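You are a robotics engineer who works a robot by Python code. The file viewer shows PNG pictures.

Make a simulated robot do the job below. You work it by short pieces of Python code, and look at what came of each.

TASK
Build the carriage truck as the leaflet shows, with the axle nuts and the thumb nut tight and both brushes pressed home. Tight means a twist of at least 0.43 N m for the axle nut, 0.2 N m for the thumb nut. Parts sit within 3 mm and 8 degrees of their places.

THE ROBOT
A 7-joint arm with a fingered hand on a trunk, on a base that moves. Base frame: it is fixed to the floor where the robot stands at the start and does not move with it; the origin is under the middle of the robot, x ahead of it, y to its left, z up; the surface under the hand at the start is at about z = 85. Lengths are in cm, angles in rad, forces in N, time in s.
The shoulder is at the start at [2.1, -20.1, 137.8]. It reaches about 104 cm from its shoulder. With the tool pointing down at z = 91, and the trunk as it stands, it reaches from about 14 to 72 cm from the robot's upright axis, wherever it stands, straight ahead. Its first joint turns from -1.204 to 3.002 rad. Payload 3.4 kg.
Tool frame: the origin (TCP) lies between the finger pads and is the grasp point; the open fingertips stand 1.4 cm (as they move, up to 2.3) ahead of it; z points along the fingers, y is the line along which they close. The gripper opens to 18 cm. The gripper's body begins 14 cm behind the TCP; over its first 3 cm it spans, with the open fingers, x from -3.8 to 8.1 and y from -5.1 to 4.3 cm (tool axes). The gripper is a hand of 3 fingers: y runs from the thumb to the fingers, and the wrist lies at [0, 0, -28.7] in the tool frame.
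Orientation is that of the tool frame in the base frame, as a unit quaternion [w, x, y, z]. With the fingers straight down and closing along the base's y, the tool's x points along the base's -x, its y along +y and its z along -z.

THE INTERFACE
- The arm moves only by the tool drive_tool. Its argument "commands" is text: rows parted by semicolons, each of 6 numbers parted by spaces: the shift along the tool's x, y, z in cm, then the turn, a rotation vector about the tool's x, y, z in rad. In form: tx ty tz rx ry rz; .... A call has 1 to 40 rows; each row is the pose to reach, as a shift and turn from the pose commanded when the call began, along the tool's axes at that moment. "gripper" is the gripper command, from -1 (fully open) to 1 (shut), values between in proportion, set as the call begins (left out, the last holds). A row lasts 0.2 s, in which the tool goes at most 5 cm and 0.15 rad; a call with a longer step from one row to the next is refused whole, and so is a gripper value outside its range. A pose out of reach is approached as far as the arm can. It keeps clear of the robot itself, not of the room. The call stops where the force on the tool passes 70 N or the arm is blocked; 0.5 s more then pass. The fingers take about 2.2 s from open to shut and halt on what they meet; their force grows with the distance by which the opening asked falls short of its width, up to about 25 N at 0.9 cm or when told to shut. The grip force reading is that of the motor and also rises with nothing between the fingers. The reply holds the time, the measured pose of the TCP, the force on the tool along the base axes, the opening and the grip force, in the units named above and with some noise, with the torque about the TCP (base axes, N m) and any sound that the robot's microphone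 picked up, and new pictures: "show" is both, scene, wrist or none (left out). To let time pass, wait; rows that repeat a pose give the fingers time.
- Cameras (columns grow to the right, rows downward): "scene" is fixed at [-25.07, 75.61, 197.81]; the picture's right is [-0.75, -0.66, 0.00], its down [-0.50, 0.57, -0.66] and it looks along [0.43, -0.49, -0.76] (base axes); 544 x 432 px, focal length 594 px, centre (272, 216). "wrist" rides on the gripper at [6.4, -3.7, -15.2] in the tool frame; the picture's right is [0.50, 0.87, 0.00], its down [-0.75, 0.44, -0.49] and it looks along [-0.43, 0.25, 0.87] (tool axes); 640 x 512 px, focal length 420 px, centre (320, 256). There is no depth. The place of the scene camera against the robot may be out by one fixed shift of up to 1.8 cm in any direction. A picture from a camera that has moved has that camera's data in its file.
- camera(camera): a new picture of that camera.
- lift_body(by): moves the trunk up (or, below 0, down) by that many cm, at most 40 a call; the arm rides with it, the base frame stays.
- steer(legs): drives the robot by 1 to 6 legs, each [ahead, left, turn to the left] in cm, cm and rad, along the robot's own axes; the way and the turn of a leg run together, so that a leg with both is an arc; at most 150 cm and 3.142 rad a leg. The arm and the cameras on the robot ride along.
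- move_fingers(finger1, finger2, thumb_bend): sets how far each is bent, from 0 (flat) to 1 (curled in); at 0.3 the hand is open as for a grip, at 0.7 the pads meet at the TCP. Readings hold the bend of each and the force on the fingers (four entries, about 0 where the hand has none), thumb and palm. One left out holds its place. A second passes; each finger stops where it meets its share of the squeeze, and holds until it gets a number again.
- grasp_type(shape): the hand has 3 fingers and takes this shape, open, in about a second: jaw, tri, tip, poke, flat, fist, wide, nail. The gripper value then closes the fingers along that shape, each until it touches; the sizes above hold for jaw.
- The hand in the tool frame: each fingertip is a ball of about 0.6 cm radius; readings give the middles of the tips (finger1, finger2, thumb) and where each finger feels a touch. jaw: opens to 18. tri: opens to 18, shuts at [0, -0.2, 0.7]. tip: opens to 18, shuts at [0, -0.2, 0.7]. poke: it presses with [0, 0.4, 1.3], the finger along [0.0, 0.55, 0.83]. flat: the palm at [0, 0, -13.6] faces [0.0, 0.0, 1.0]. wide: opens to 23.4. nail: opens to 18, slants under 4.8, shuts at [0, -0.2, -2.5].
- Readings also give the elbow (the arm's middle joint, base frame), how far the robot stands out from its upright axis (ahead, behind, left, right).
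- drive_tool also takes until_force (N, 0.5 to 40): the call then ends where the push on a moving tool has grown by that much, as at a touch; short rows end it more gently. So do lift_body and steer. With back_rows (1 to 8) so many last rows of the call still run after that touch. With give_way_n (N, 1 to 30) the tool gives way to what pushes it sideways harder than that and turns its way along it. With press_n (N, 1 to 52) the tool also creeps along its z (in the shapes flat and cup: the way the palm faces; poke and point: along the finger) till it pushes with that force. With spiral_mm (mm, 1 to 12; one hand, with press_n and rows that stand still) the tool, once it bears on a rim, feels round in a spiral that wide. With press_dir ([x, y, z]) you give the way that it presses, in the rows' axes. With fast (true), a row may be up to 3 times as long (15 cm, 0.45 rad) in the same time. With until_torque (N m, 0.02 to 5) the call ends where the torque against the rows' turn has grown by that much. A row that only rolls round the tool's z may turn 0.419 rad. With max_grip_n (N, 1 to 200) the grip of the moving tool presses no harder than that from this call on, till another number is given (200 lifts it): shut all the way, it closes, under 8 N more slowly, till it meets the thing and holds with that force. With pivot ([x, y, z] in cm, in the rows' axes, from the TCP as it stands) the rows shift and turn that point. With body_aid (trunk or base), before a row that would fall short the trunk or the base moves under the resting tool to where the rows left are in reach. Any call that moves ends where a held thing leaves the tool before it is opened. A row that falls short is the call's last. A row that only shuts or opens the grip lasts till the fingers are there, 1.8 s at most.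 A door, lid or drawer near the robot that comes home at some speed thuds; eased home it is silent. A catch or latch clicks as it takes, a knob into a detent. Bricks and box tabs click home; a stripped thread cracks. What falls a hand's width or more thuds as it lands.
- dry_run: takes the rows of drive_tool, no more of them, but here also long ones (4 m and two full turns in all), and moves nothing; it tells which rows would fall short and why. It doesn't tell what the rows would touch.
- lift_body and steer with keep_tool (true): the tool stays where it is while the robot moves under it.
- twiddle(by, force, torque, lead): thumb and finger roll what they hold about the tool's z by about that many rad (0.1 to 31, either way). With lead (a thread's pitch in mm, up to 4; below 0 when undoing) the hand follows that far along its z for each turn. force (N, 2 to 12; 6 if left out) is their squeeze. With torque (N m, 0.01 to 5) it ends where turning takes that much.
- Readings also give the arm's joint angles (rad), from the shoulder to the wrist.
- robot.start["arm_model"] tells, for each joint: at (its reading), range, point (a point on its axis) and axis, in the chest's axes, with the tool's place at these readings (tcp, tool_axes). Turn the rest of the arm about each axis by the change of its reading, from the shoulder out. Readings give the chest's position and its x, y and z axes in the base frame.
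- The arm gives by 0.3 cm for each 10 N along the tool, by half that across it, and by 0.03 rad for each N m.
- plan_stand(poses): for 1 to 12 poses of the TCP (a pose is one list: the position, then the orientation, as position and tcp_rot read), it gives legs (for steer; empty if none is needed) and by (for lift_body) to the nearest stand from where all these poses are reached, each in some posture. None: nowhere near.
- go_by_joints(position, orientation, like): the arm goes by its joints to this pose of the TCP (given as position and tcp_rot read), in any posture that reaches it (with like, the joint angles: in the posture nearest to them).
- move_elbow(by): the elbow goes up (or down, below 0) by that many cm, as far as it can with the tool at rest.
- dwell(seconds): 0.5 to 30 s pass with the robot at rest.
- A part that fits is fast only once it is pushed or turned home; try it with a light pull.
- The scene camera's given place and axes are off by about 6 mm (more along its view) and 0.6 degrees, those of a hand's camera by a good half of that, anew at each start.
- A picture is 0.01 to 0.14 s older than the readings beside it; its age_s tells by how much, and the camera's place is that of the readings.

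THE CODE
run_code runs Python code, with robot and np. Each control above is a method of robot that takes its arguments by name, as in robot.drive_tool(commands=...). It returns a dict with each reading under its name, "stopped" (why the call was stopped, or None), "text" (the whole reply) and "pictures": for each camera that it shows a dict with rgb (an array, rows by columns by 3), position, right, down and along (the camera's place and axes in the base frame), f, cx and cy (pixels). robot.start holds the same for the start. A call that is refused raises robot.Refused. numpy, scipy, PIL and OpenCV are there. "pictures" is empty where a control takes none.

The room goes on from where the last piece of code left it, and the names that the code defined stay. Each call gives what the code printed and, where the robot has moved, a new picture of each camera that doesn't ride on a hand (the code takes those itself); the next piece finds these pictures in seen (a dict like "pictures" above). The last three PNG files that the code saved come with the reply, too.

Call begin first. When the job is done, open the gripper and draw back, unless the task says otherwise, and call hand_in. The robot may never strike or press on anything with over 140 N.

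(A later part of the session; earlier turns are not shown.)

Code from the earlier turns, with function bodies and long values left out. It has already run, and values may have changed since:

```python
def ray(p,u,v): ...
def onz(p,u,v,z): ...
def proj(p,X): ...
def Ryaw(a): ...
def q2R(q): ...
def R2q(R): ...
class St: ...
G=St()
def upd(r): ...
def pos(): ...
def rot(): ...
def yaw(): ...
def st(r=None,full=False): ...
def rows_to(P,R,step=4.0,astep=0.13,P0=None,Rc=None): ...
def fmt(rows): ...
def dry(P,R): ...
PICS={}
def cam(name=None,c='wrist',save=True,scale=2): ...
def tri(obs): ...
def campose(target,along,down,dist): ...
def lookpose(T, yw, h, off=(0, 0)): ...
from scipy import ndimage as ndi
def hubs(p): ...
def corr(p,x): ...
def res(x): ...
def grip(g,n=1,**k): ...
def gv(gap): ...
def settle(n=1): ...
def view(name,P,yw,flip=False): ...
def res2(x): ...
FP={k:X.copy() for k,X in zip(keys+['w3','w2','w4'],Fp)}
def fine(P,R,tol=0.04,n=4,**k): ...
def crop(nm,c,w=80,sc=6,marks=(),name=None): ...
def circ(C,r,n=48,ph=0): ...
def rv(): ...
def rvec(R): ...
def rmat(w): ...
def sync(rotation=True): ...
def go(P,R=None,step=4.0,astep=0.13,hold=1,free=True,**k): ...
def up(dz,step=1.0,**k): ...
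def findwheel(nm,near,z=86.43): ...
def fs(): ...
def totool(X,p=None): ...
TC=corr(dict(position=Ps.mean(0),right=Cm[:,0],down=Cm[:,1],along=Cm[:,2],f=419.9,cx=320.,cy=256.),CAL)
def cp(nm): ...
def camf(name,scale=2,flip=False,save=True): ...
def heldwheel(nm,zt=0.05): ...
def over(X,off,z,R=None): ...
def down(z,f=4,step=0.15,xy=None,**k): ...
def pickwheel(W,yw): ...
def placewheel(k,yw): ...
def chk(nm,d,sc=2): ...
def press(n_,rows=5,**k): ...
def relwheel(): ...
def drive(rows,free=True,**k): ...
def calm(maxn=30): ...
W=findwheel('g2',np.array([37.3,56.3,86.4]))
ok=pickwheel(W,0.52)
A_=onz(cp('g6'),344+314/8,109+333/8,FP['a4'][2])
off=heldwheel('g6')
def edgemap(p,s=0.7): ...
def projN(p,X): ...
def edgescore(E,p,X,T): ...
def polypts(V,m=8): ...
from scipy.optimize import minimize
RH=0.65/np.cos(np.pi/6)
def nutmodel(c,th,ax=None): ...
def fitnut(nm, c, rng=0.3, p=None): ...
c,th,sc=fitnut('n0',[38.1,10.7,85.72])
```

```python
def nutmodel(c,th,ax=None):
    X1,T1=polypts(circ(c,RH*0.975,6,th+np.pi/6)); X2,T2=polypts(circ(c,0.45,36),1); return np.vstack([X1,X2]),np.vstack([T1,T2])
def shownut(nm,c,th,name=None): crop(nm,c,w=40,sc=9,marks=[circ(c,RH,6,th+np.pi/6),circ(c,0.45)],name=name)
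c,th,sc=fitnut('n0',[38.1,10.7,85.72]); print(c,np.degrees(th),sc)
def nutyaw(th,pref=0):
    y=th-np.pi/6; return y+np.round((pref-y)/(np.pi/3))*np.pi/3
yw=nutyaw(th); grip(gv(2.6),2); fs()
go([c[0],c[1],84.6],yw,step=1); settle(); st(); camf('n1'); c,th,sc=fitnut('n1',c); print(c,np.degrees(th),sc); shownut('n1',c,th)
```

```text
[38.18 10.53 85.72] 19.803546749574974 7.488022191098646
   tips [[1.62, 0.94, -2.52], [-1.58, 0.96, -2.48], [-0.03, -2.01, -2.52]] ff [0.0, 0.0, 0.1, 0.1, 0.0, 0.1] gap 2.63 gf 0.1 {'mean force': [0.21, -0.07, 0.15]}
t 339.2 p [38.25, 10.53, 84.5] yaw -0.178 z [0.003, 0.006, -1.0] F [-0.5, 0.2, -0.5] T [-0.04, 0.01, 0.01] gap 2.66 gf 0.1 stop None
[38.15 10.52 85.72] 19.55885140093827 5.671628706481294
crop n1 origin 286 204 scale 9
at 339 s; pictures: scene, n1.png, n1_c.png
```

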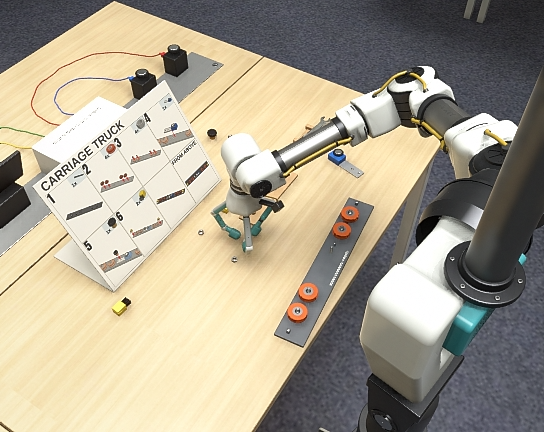

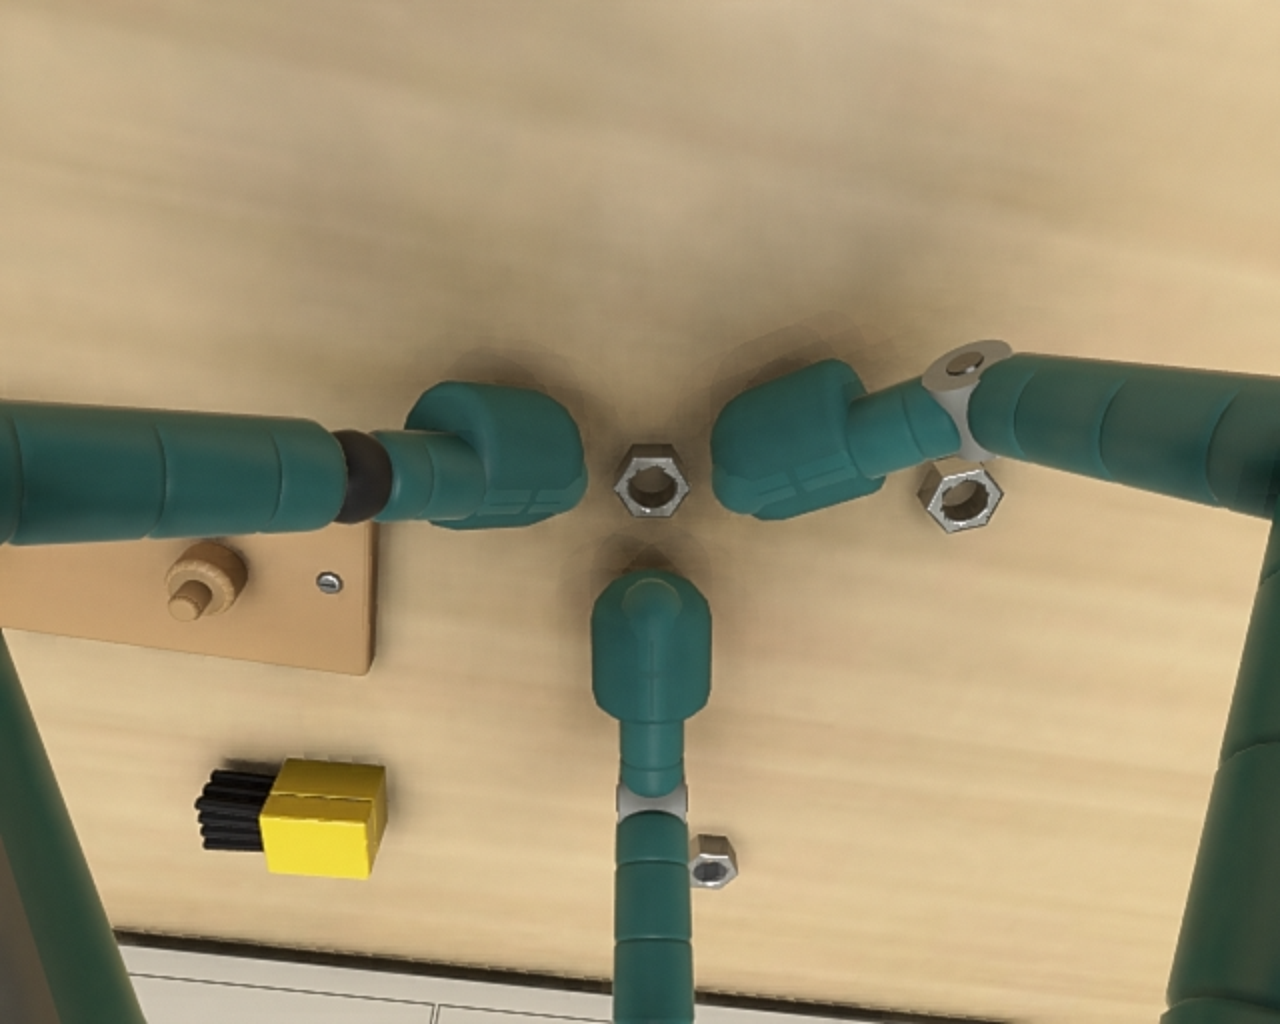

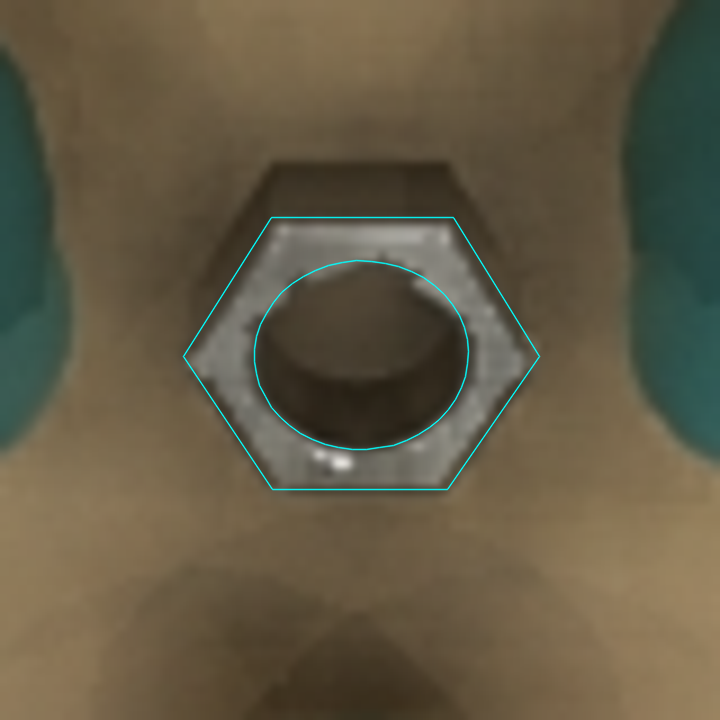

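```python
go([c[0],c[1],84.1],None,step=0.3,until_force=3); st()
press(3,rows=6); fs(); camf('n2')
r=drive([np.zeros(6)]*6,gripper=1,max_grip_n=5,press_n=3); st(); fs(); camf('n3')
drive([[0,0,-0.4*i,0,0,0] for i in range(1,7)]); settle(); st(); fs(); camf('n4')
```

```text
t 340.1 p [38.31, 10.47, 84.03] yaw -0.178 z [0.001, 0.006, -1.0] F [1.3, -0.2, 0.4] T [0.01, 0.0, 0.03] gap 2.66 gf 0.0 stop None
t 341.8 p [38.36, 10.5, 83.47] yaw -0.178 z [0.001, 0.006, -1.0] F [0.3, 0.4, -0.3] T [-0.02, -0.02, -0.03] gap 2.66 gf 0.0 stop None
    chest axes: [[1.0, -0.0013, -0.0046], [0.0014, 1.0, 0.0041], [0.0046, -0.0042, 1.0]]
   tips [[1.74, 0.93, -2.53], [-1.58, 0.96, -2.48], [-0.03, -2.01, -2.52]] ff [0.0, 0.0, 0.0, 0.0, 0.1, 0.0] gap 2.66 gf 0.0 {'mean force': [-0.12, 0.14, -0.08]}
t 344.1 p [38.22, 10.48, 83.55] yaw -0.178 z [0.003, 0.006, -1.0] F [0.1, -1.0, 2.8] T [-0.01, 0.01, -0.01] gap 0.9 gf 4.6 stop None
   tips [[1.04, 0.45, -2.66], [-0.84, 0.53, -2.52], [0.06, -0.82, -2.59]] ff [3.5, 3.3, 0.1, 0.1, 4.6, 0.0] gap 0.9 gf 4.6 {'mean force': [-0.1, -0.31, 3.24], 'touch': [[0.56, 0.2, -2.1], [-0.45, 0.29, -2.03], [-0.17, -0.74, -2.09]]}
t 346.4 p [38.23, 10.49, 85.9] yaw -0.178 z [0.003, 0.006, -1.0] F [0.2, -0.3, -0.8] T [0.03, -0.02, 0.01] gap 0.84 gf 5.3 stop None
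   tips [[1.04, 0.45, -2.66], [-0.89, 0.51, -2.58], [0.06, -0.82, -2.59]] ff [3.7, 3.7, 0.0, 0.1, 3.3, 0.0] gap 0.84 gf 5.3 {'mean force': [0.09, -0.04, -0.01], 'touch': [[0.59, 0.23, -2.06], [-0.68, 0.25, -1.98], [0.03, -0.64, -2.02]]}
at 346 s; pictures: scene, n2.png, n3.png, n4.png
```

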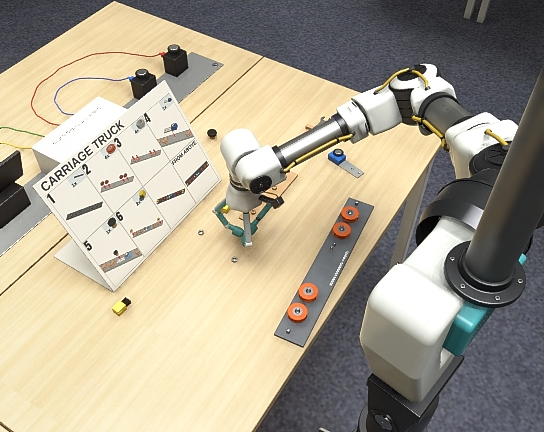

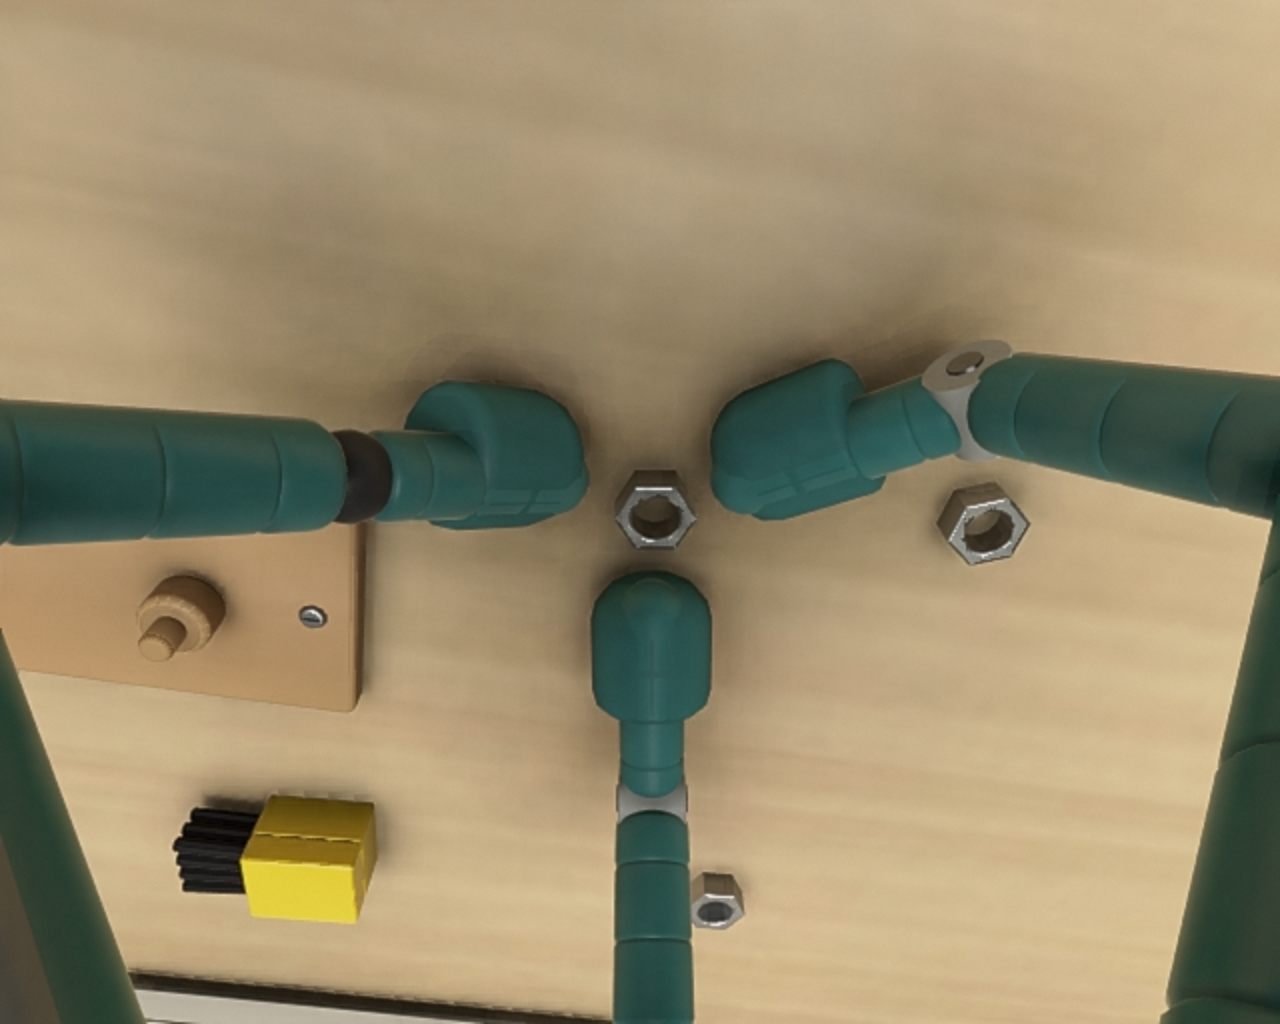

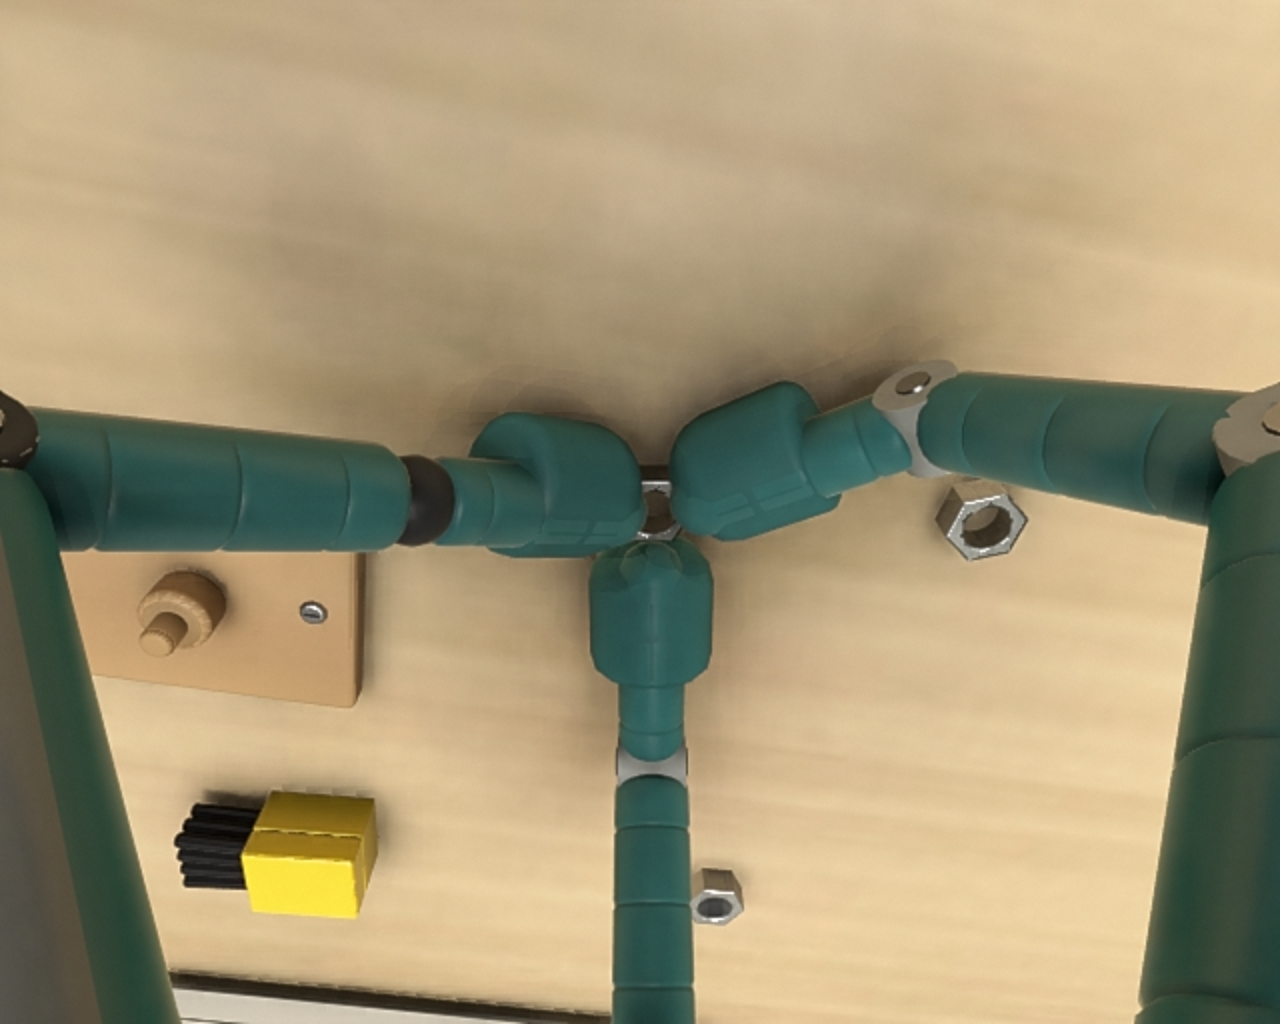

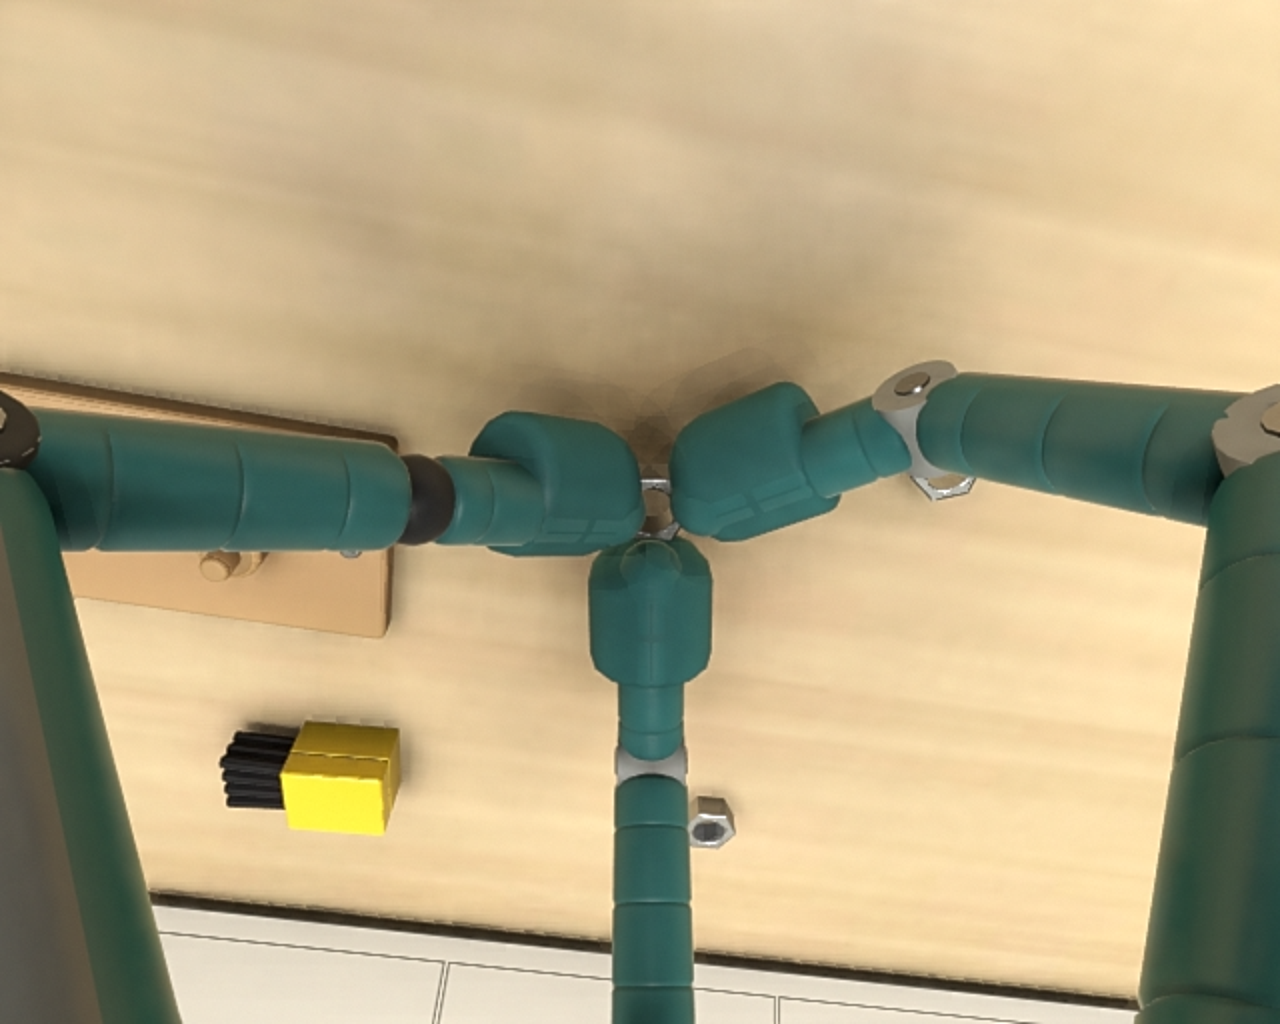

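```python
def cropT(nm,c,w=40,sc=10,marks=(),name=None):
    p=dict(TC); p['rgb']=PICS[nm]['rgb']; PICS['_t']=dict(p,eP=np.zeros(3),eR=np.eye(3)); return crop('_t',c,w,sc,marks,name=name or nm+'_c')
c2,th2,_=fitnut('n2',c); p=PICS['n2']; ct=p['eR'].T@(c2-p['eP']); print(ct,p['eP'],PICS['n3']['eP'])
o=np.array([0.03,0.0,-2.15])
cropT('n3',o,marks=[circ(o,RH,6,0),circ(o,0.45)]); cropT('n4',o,marks=[circ(o,RH,6,0),circ(o,0.45)])
```

```text
[ 0.03  0.08 -2.24] [38.32 10.51 83.47] [38.21 10.46 83.5 ]
crop _t origin 286 217 scale 10
crop _t origin 286 217 scale 10
at 346 s; pictures: n3_c.png, n4_c.png
```

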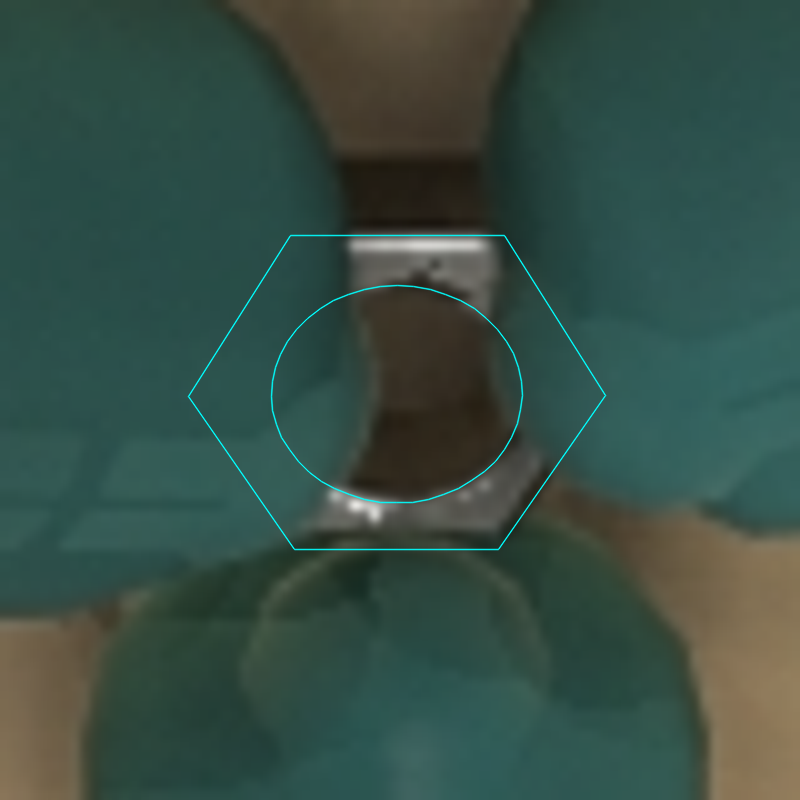

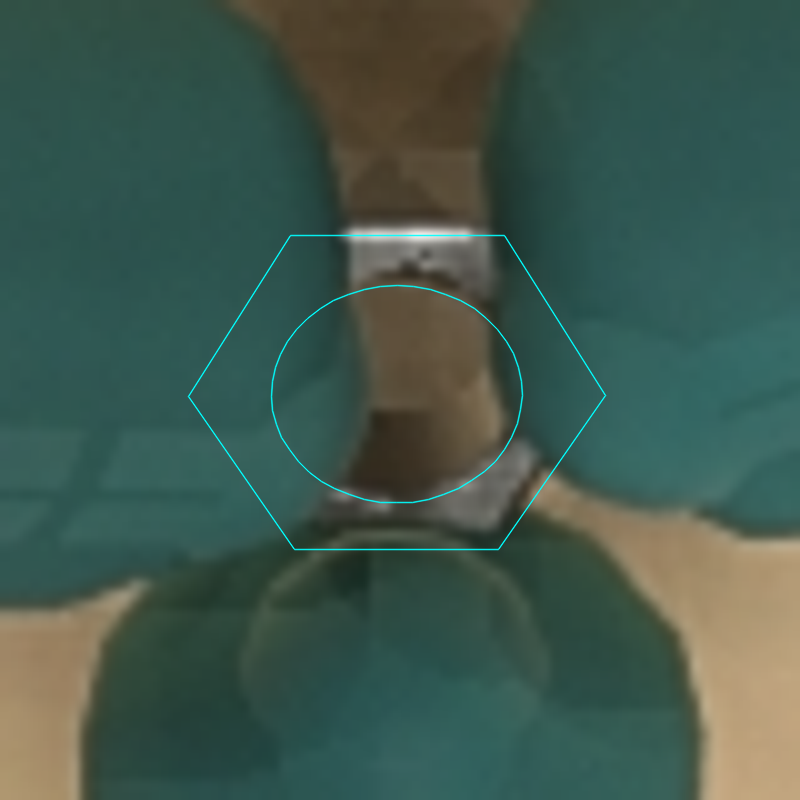

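```python
def fitcirc(nm,c,r,rng=0.25,p=None):
    p=p or cp(nm); E=edgemap(PICS[nm]); c=np.array(c,float); X,T=polypts(circ([0,0,0],r,30),1)
    g=ndi.gaussian_filter(PICS[nm]['rgb'].astype(float).mean(2),0.5); X2=circ([0,0,0],r*0.7,12); X3=circ([0,0,0],r*1.25,30)
    def f(x):
        C=np.array([x[0],x[1],c[2]]); a=projN(p,C+X*0.8); b=projN(p,C+X3)
        d=ndi.map_coordinates(g,[a[:,1]-.5,a[:,0]-.5],order=1)-ndi.map_coordinates(g,[b[:,1]-.5,b[:,0]-.5],order=1)
        return -edgescore(E,p,C+X,T)-0.3*np.mean(np.sign(d)*np.abs(d)**.5)
    best=sorted([(f([c[0]+dx,c[1]+dy]),[c[0]+dx,c[1]+dy]) for dx in np.arange(-rng,rng+.01,0.03) for dy in np.arange(-rng,rng+.01,0.03)],key=lambda t:t[0])
    r_=minimize(f,best[0][1],method='Nelder-Mead',options=dict(xatol=.002,initial_simplex=np.array(best[0][1])+np.vstack([np.zeros(2),np.eye(2)*.02])))
    return np.array([*r_.x,c[2]]),-r_.fun
go(G.cP+[0,0,6],None,step=2); A_=FP['a4']
go([A_[0],A_[1],92],0.0); go([A_[0]+1.0,A_[1]+0.6,89.0],0.0,step=1); settle(); st(); fs(); camf('n5')
X,s_=fitcirc('n5',A_,0.29); print(X,s_); crop('n5',A_,w=40,sc=9,marks=[circ(X,0.29)])
```

```text
t 351.5 p [24.54, -11.37, 88.96] yaw -0.002 z [-0.002, -0.004, -1.0] F [-0.3, -0.2, 0.3] T [0.04, 0.02, 0.01] gap 0.74 gf 3.4 stop None
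   tips [[0.97, 0.48, -2.54], [-0.91, 0.5, -2.35], [0.06, -0.82, -2.59]] ff [2.1, 1.6, 0.0, 0.1, 2.2, 0.0] gap 0.74 gf 3.4 {'mean force': [0.39, -0.07, 0.18], 'touch': [[0.66, 0.12, -1.86], [-0.59, 0.06, -1.87], [-0.04, -0.69, -1.98]]}
[ 23.78 -11.98  88.47] 6.462535148972347
crop n5 origin 281 161 scale 9
at 351 s; pictures: scene, n5.png, n5_c.png
```

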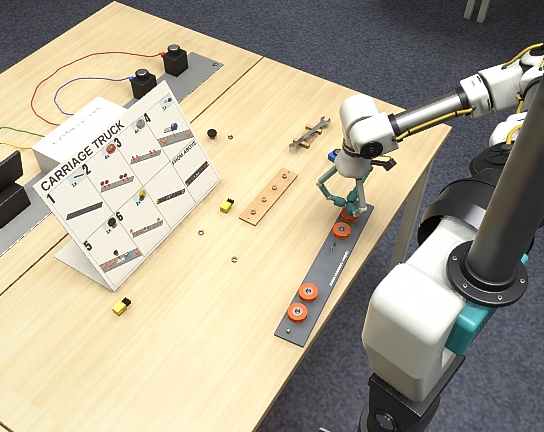

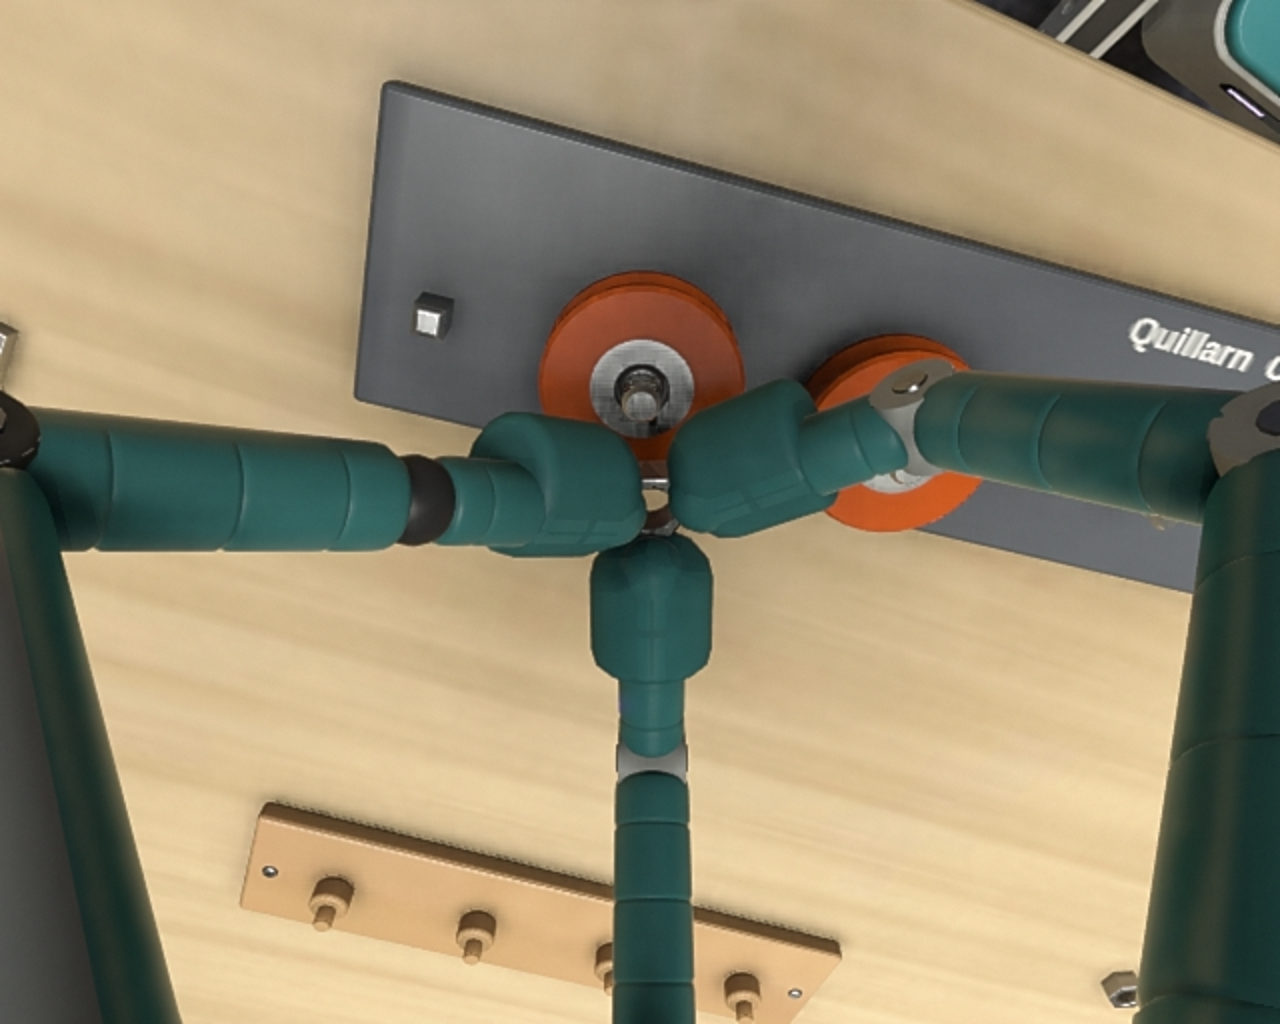

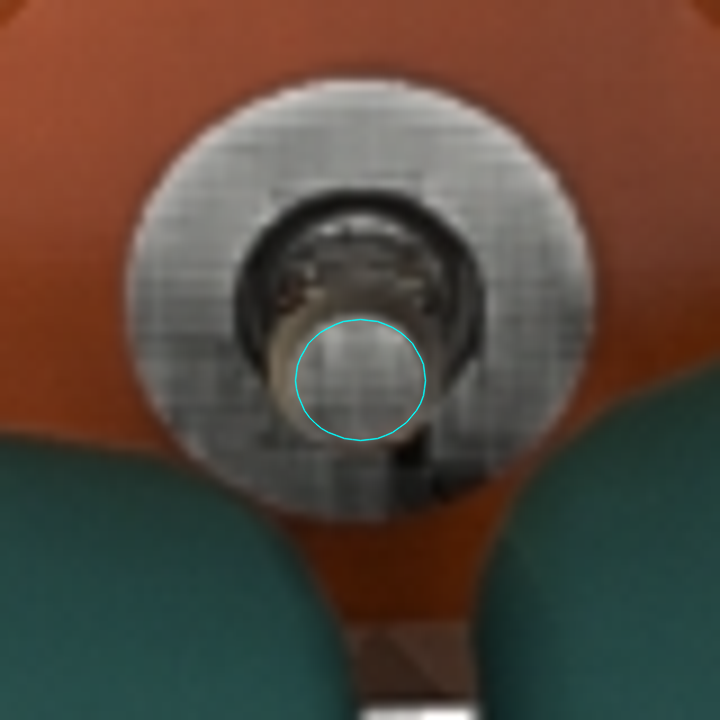

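```python
cropT('n5',o,marks=[circ(o,RH,6,0),circ(o,0.45)])
```

```text
crop _t origin 286 217 scale 10
at 351 s; pictures: n5_c.png
```

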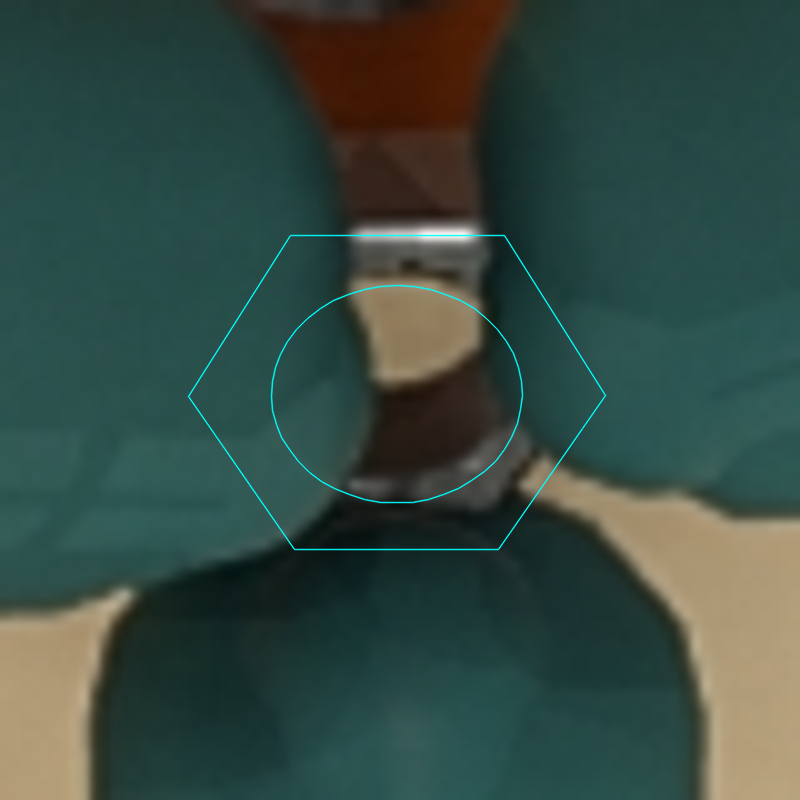

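```python
def relgo(nm,X,off,z,**k):
    # move so that the tool point 'off' comes over X as seen in picture nm (taken at the present pose)
    p=PICS[nm]; d=np.array(X,float)-(p['eP']+p['eR']@np.array(off,float)); d[2]=z-p['eP'][2]
    G.cP=p['eP'].copy(); return go(G.cP+d,None,free=False,**k)
relgo('n5',X,[0.12,-0.02,-1.4],87.5,step=0.7,hold=0); st(); camf('n6')
r=press(3,rows=8); fs(); camf('n7')
cropT('n6',o,marks=[circ(o,RH,6,0),circ(o,0.45)]);cropT('n7',o,marks=[circ(o,RH,6,0),circ(o,0.45)])
```

```text
t 352.5 p [24.01, -12.05, 87.42] yaw -0.002 z [-0.002, -0.004, -1.0] F [0.3, 0.4, -0.7] T [0.01, 0.01, 0.02] gap 0.77 gf 3.4 stop None
t 354.4 p [23.84, -12.01, 86.75] yaw -0.002 z [-0.002, -0.004, -1.0] F [-1.0, 0.4, 0.0] T [-0.01, -0.02, -0.02] gap 0.92 gf 3.2 stop None
    chest axes: [[1.0, -0.0014, -0.0034], [0.0014, 1.0, 0.0057], [0.0034, -0.0057, 1.0]]
   tips [[0.97, 0.48, -2.54], [-0.88, 0.45, -2.59], [-0.01, -0.88, -2.59]] ff [3.3, 1.5, 0.0, 0.0, 1.7, 0.0] gap 0.92 gf 3.2 {'mean force': [-0.17, 0.16, 0.11], 'touch': [[0.65, 0.22, -1.99], [-0.51, 0.35, -2.03], [0.05, -0.72, -1.97]]}
crop _t origin 286 217 scale 10
crop _t origin 286 217 scale 10
at 354 s; pictures: scene, n7.png, n6_c.png, n7_c.png
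```

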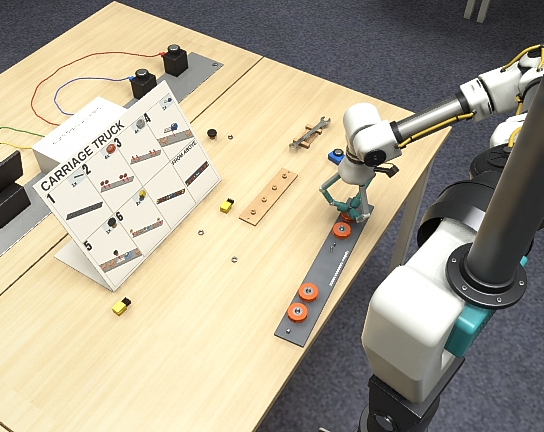

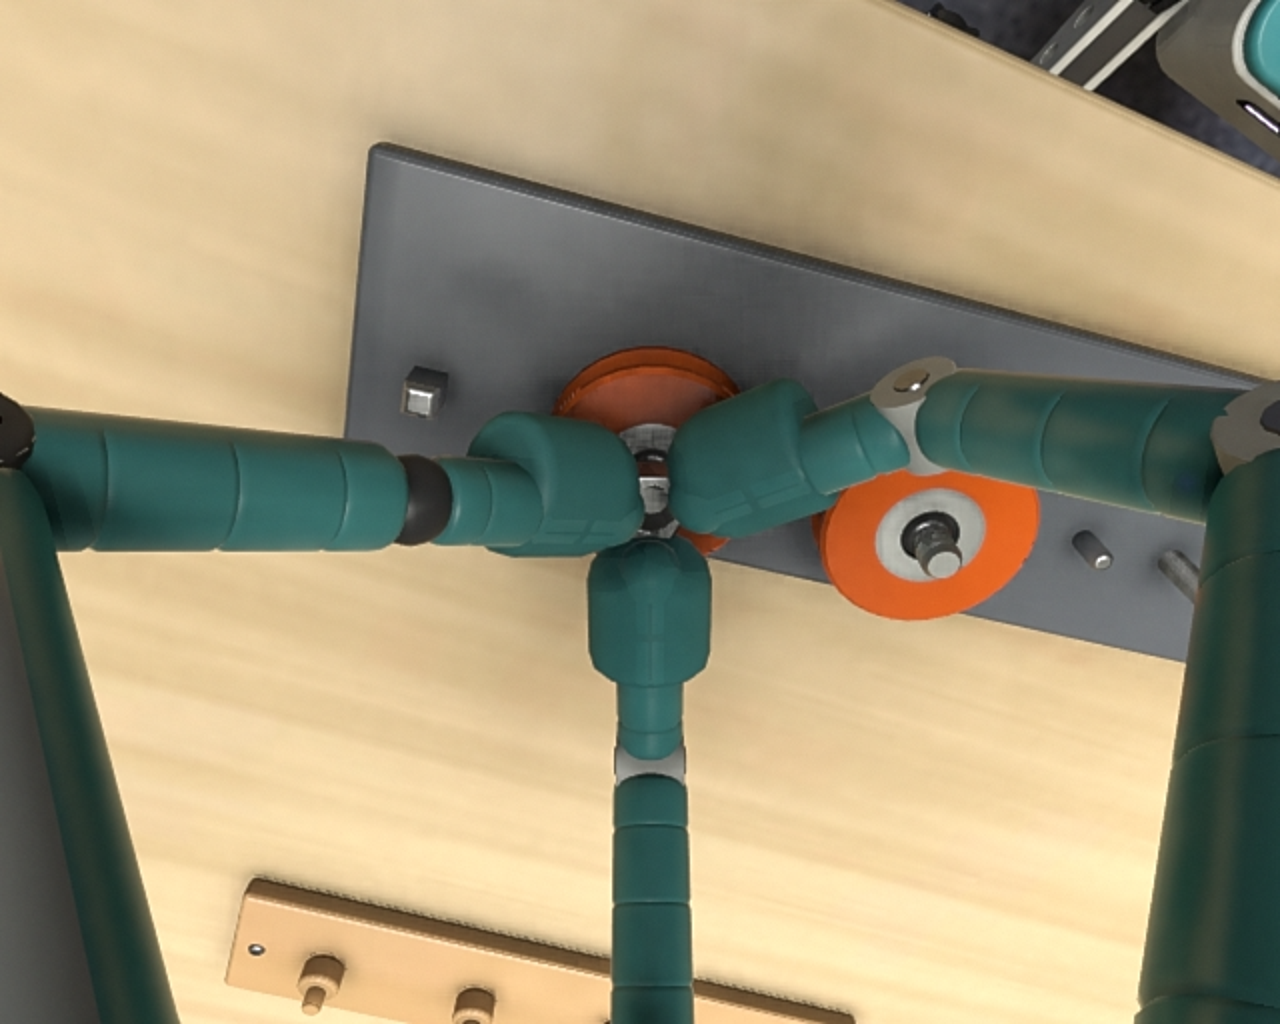

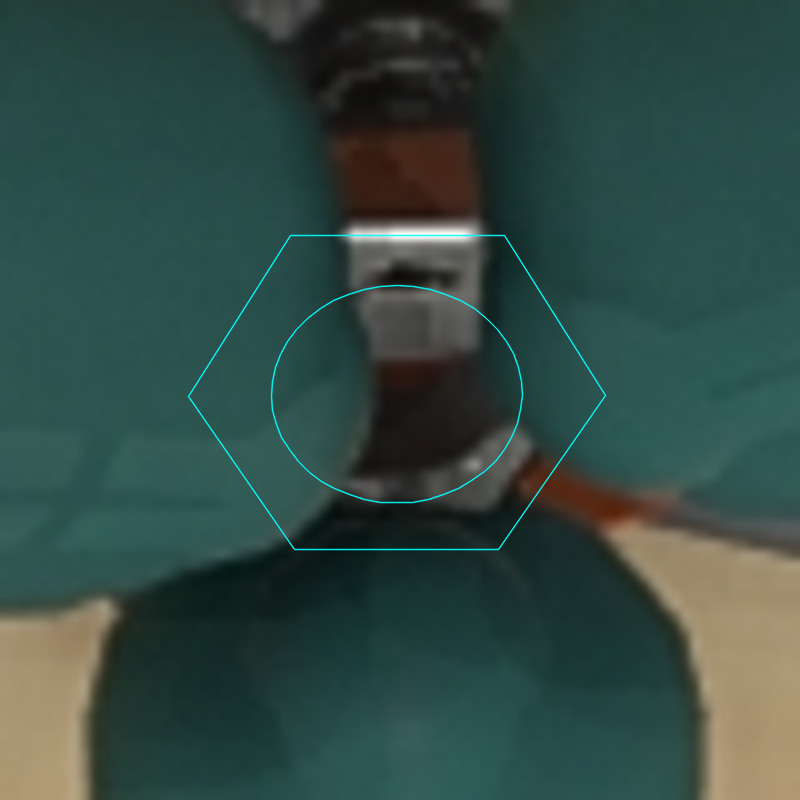

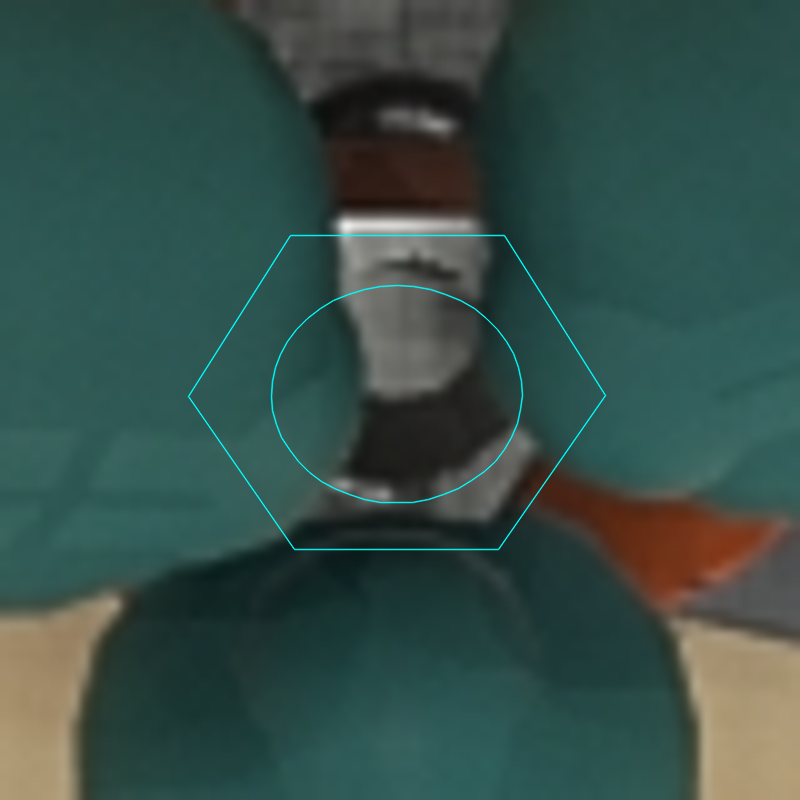

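```python
r=press(3,rows=10); fs(); camf('n7',save=False); cropT('n7',o,marks=[circ(o,RH,6,0),circ(o,0.45)]); print(r['text'])
```

```text
t 356.6 p [23.91, -11.94, 86.54] yaw -0.002 z [-0.0, -0.004, -1.0] F [-3.7, -0.6, 3.7] T [-0.02, -0.07, 0.0] gap 0.88 gf 5.1 stop None
    chest axes: [[1.0, -0.0013, -0.0028], [0.0014, 1.0, 0.0054], [0.0028, -0.0054, 1.0]]
   tips [[1.0, 0.51, -2.56], [-0.83, 0.41, -2.48], [-0.02, -0.79, -2.71]] ff [5.0, 2.0, 0.0, 0.0, 4.3, 0.0] gap 0.88 gf 5.1 {'mean force': [-3.1, -0.05, 2.74], 'touch': [[0.75, 0.33, -1.94], [-0.54, 0.24, -1.97], [0.13, -0.79, -2.07]]}
crop _t origin 286 217 scale 10
time: 356.6
position: [23.91, -11.94, 86.54]
tcp_rot: [0.0, 0.001, 1.0, -0.002]
wrist_force: [-3.7, -0.6, 3.7]
mean force: [-3.1, -0.05, 2.74]
wrist_torque: [-0.02, -0.07, 0.0]
finger_gap: 0.88
finger_force: 5.1
shape: nail
bend: [0.73, 0.73, 0.48]
finger forces: [5.0, 2.0, 0.0, 0.0, 4.3, 0.0]
fingertips: [[1.0, 0.51, -2.56], [-0.83, 0.41, -2.48], [-0.02, -0.79, -2.71]]
touch: [[0.75, 0.33, -1.94], [-0.54, 0.24, -1.97], [0.13, -0.79, -2.07]]
joint angles: [1.176, 1.381, -1.805, 2.122, 1.136, -1.101, -0.71]
elbow: [-4.12, -28.29, 133.23]
joints allow a turn about the tool's z of: [3.665, -2.269]
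trunk travel left (down, up): [-48.3, 5.9]
robot x, y, heading: [-15.14, 28.67, -0.005]
stands out: [46.7, 27.1, 26.9, 65.5]
chest position: [-14.91, 28.14, 137.7]
chest axes: [[1.0, -0.0013, -0.0028], [0.0014, 1.0, 0.0054], [0.0028, -0.0054, 1.0]]
at 357 s; pictures: scene, n7_c.png
```

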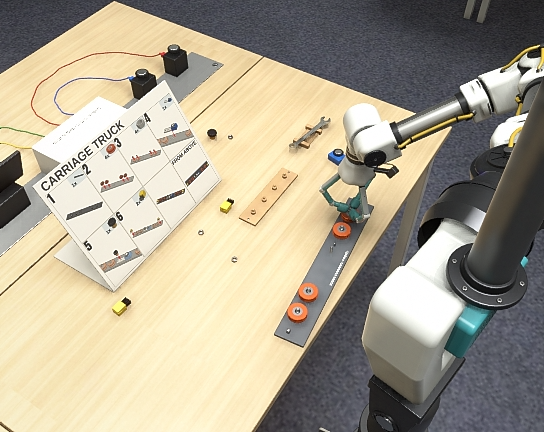

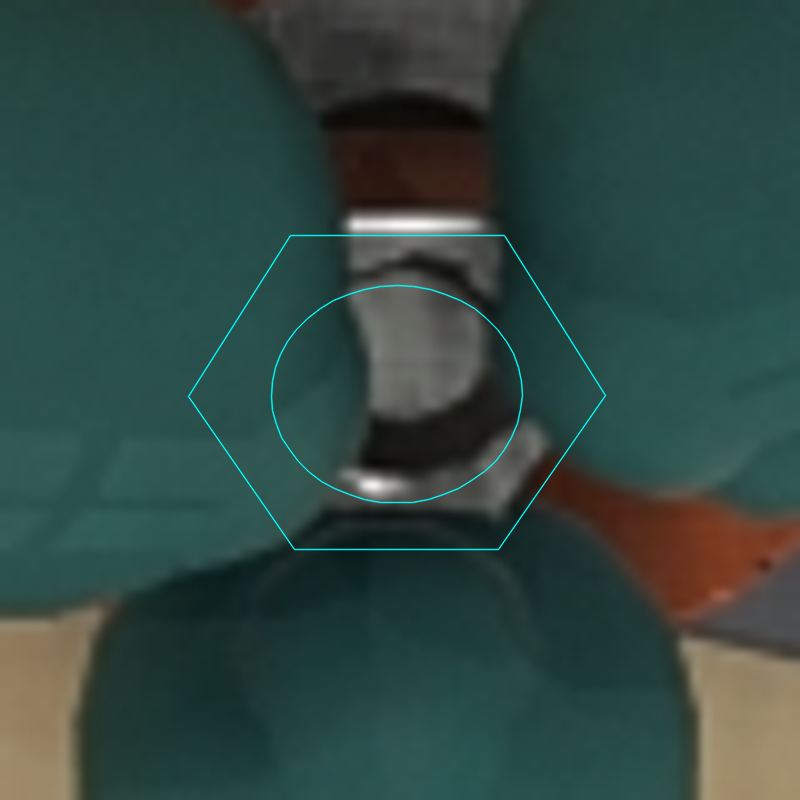

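```python
def nudge(d,**k):
    d=G.cR.T@np.array(d,float); r=drive([np.r_[d,0,0,0]]*3,free=False,**k); return r
def mf(t=0.7):
    upd(robot.dwell(seconds=t)); return np.array(G.r.get('mean force',G.r['wrist_force']))
nudge([-0.1,0,0]); print(mf()); st()
def tw(**k):
    r=upd(robot.twiddle(**k)); sync(); st(); fs(); L=r['text'].split('\n'); print('   ',[x for x in L if 'roll' in x or 'stop' in x or 'sound' in x or 'turn' in x]); return r
r=tw(by=6.3,lead=1.25,torque=0.15,force=6); print(r['text']); camf('n8'); cropT('n8',o,marks=[circ(o,0.45)])
```

```text
[-0.83 -0.71  3.11]
t 358.2 p [23.9, -11.94, 86.53] yaw -0.002 z [-0.0, -0.004, -1.0] F [-1.2, 0.0, 3.4] T [0.02, -0.03, 0.02] gap 0.9 gf 4.6 stop None
t 377.1 p [23.77, -12.15, 86.6] yaw 3.124 z [0.008, -0.0, -1.0] F [-0.5, -0.5, 0.1] T [-0.01, 0.0, 0.02] gap 1.55 gf 0.1 stop None
   tips [[1.13, 0.68, -2.45], [-1.3, 0.78, -2.39], [0.0, -1.52, -2.44]] ff [0.0, 0.0, 0.1, 0.0, 0.0, 0.1] gap 1.55 gf 0.1 {'mean force': [0.02, -0.44, -0.21]}
    ['fingers rolled: 6.301']
time: 377.1
position: [23.77, -12.15, 86.6]
tcp_rot: [0.0, 1.0, -0.009, 0.004]
wrist_force: [-0.5, -0.5, 0.1]
mean force: [0.02, -0.44, -0.21]
wrist_torque: [-0.01, 0.0, 0.02]
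finger_gap: 1.55
finger_force: 0.1
shape: nail
bend: [0.72, 0.72, 0.48]
finger forces: [0.0, 0.0, 0.1, 0.0, 0.0, 0.1]
fingertips: [[1.13, 0.68, -2.45], [-1.3, 0.78, -2.39], [0.0, -1.52, -2.44]]
joint angles: [0.552, 1.367, -1.114, 2.128, 1.094, -1.211, 2.391]
elbow: [-6.53, -28.19, 129.43]
trunk travel left (down, up): [-48.3, 5.9]
robot x, y, heading: [-15.14, 28.67, -0.005]
stands out: [47.4, 27.1, 26.9, 65.6]
chest position: [-14.85, 28.12, 137.66]
chest axes: [[1.0, -0.0013, -0.0036], [0.0014, 1.0, 0.0058], [0.0035, -0.0058, 1.0]]
fingers rolled: 6.301
strokes: 3
crop _t origin 286 217 scale 10
at 377 s; pictures: scene, n8.png, n8_c.png
```

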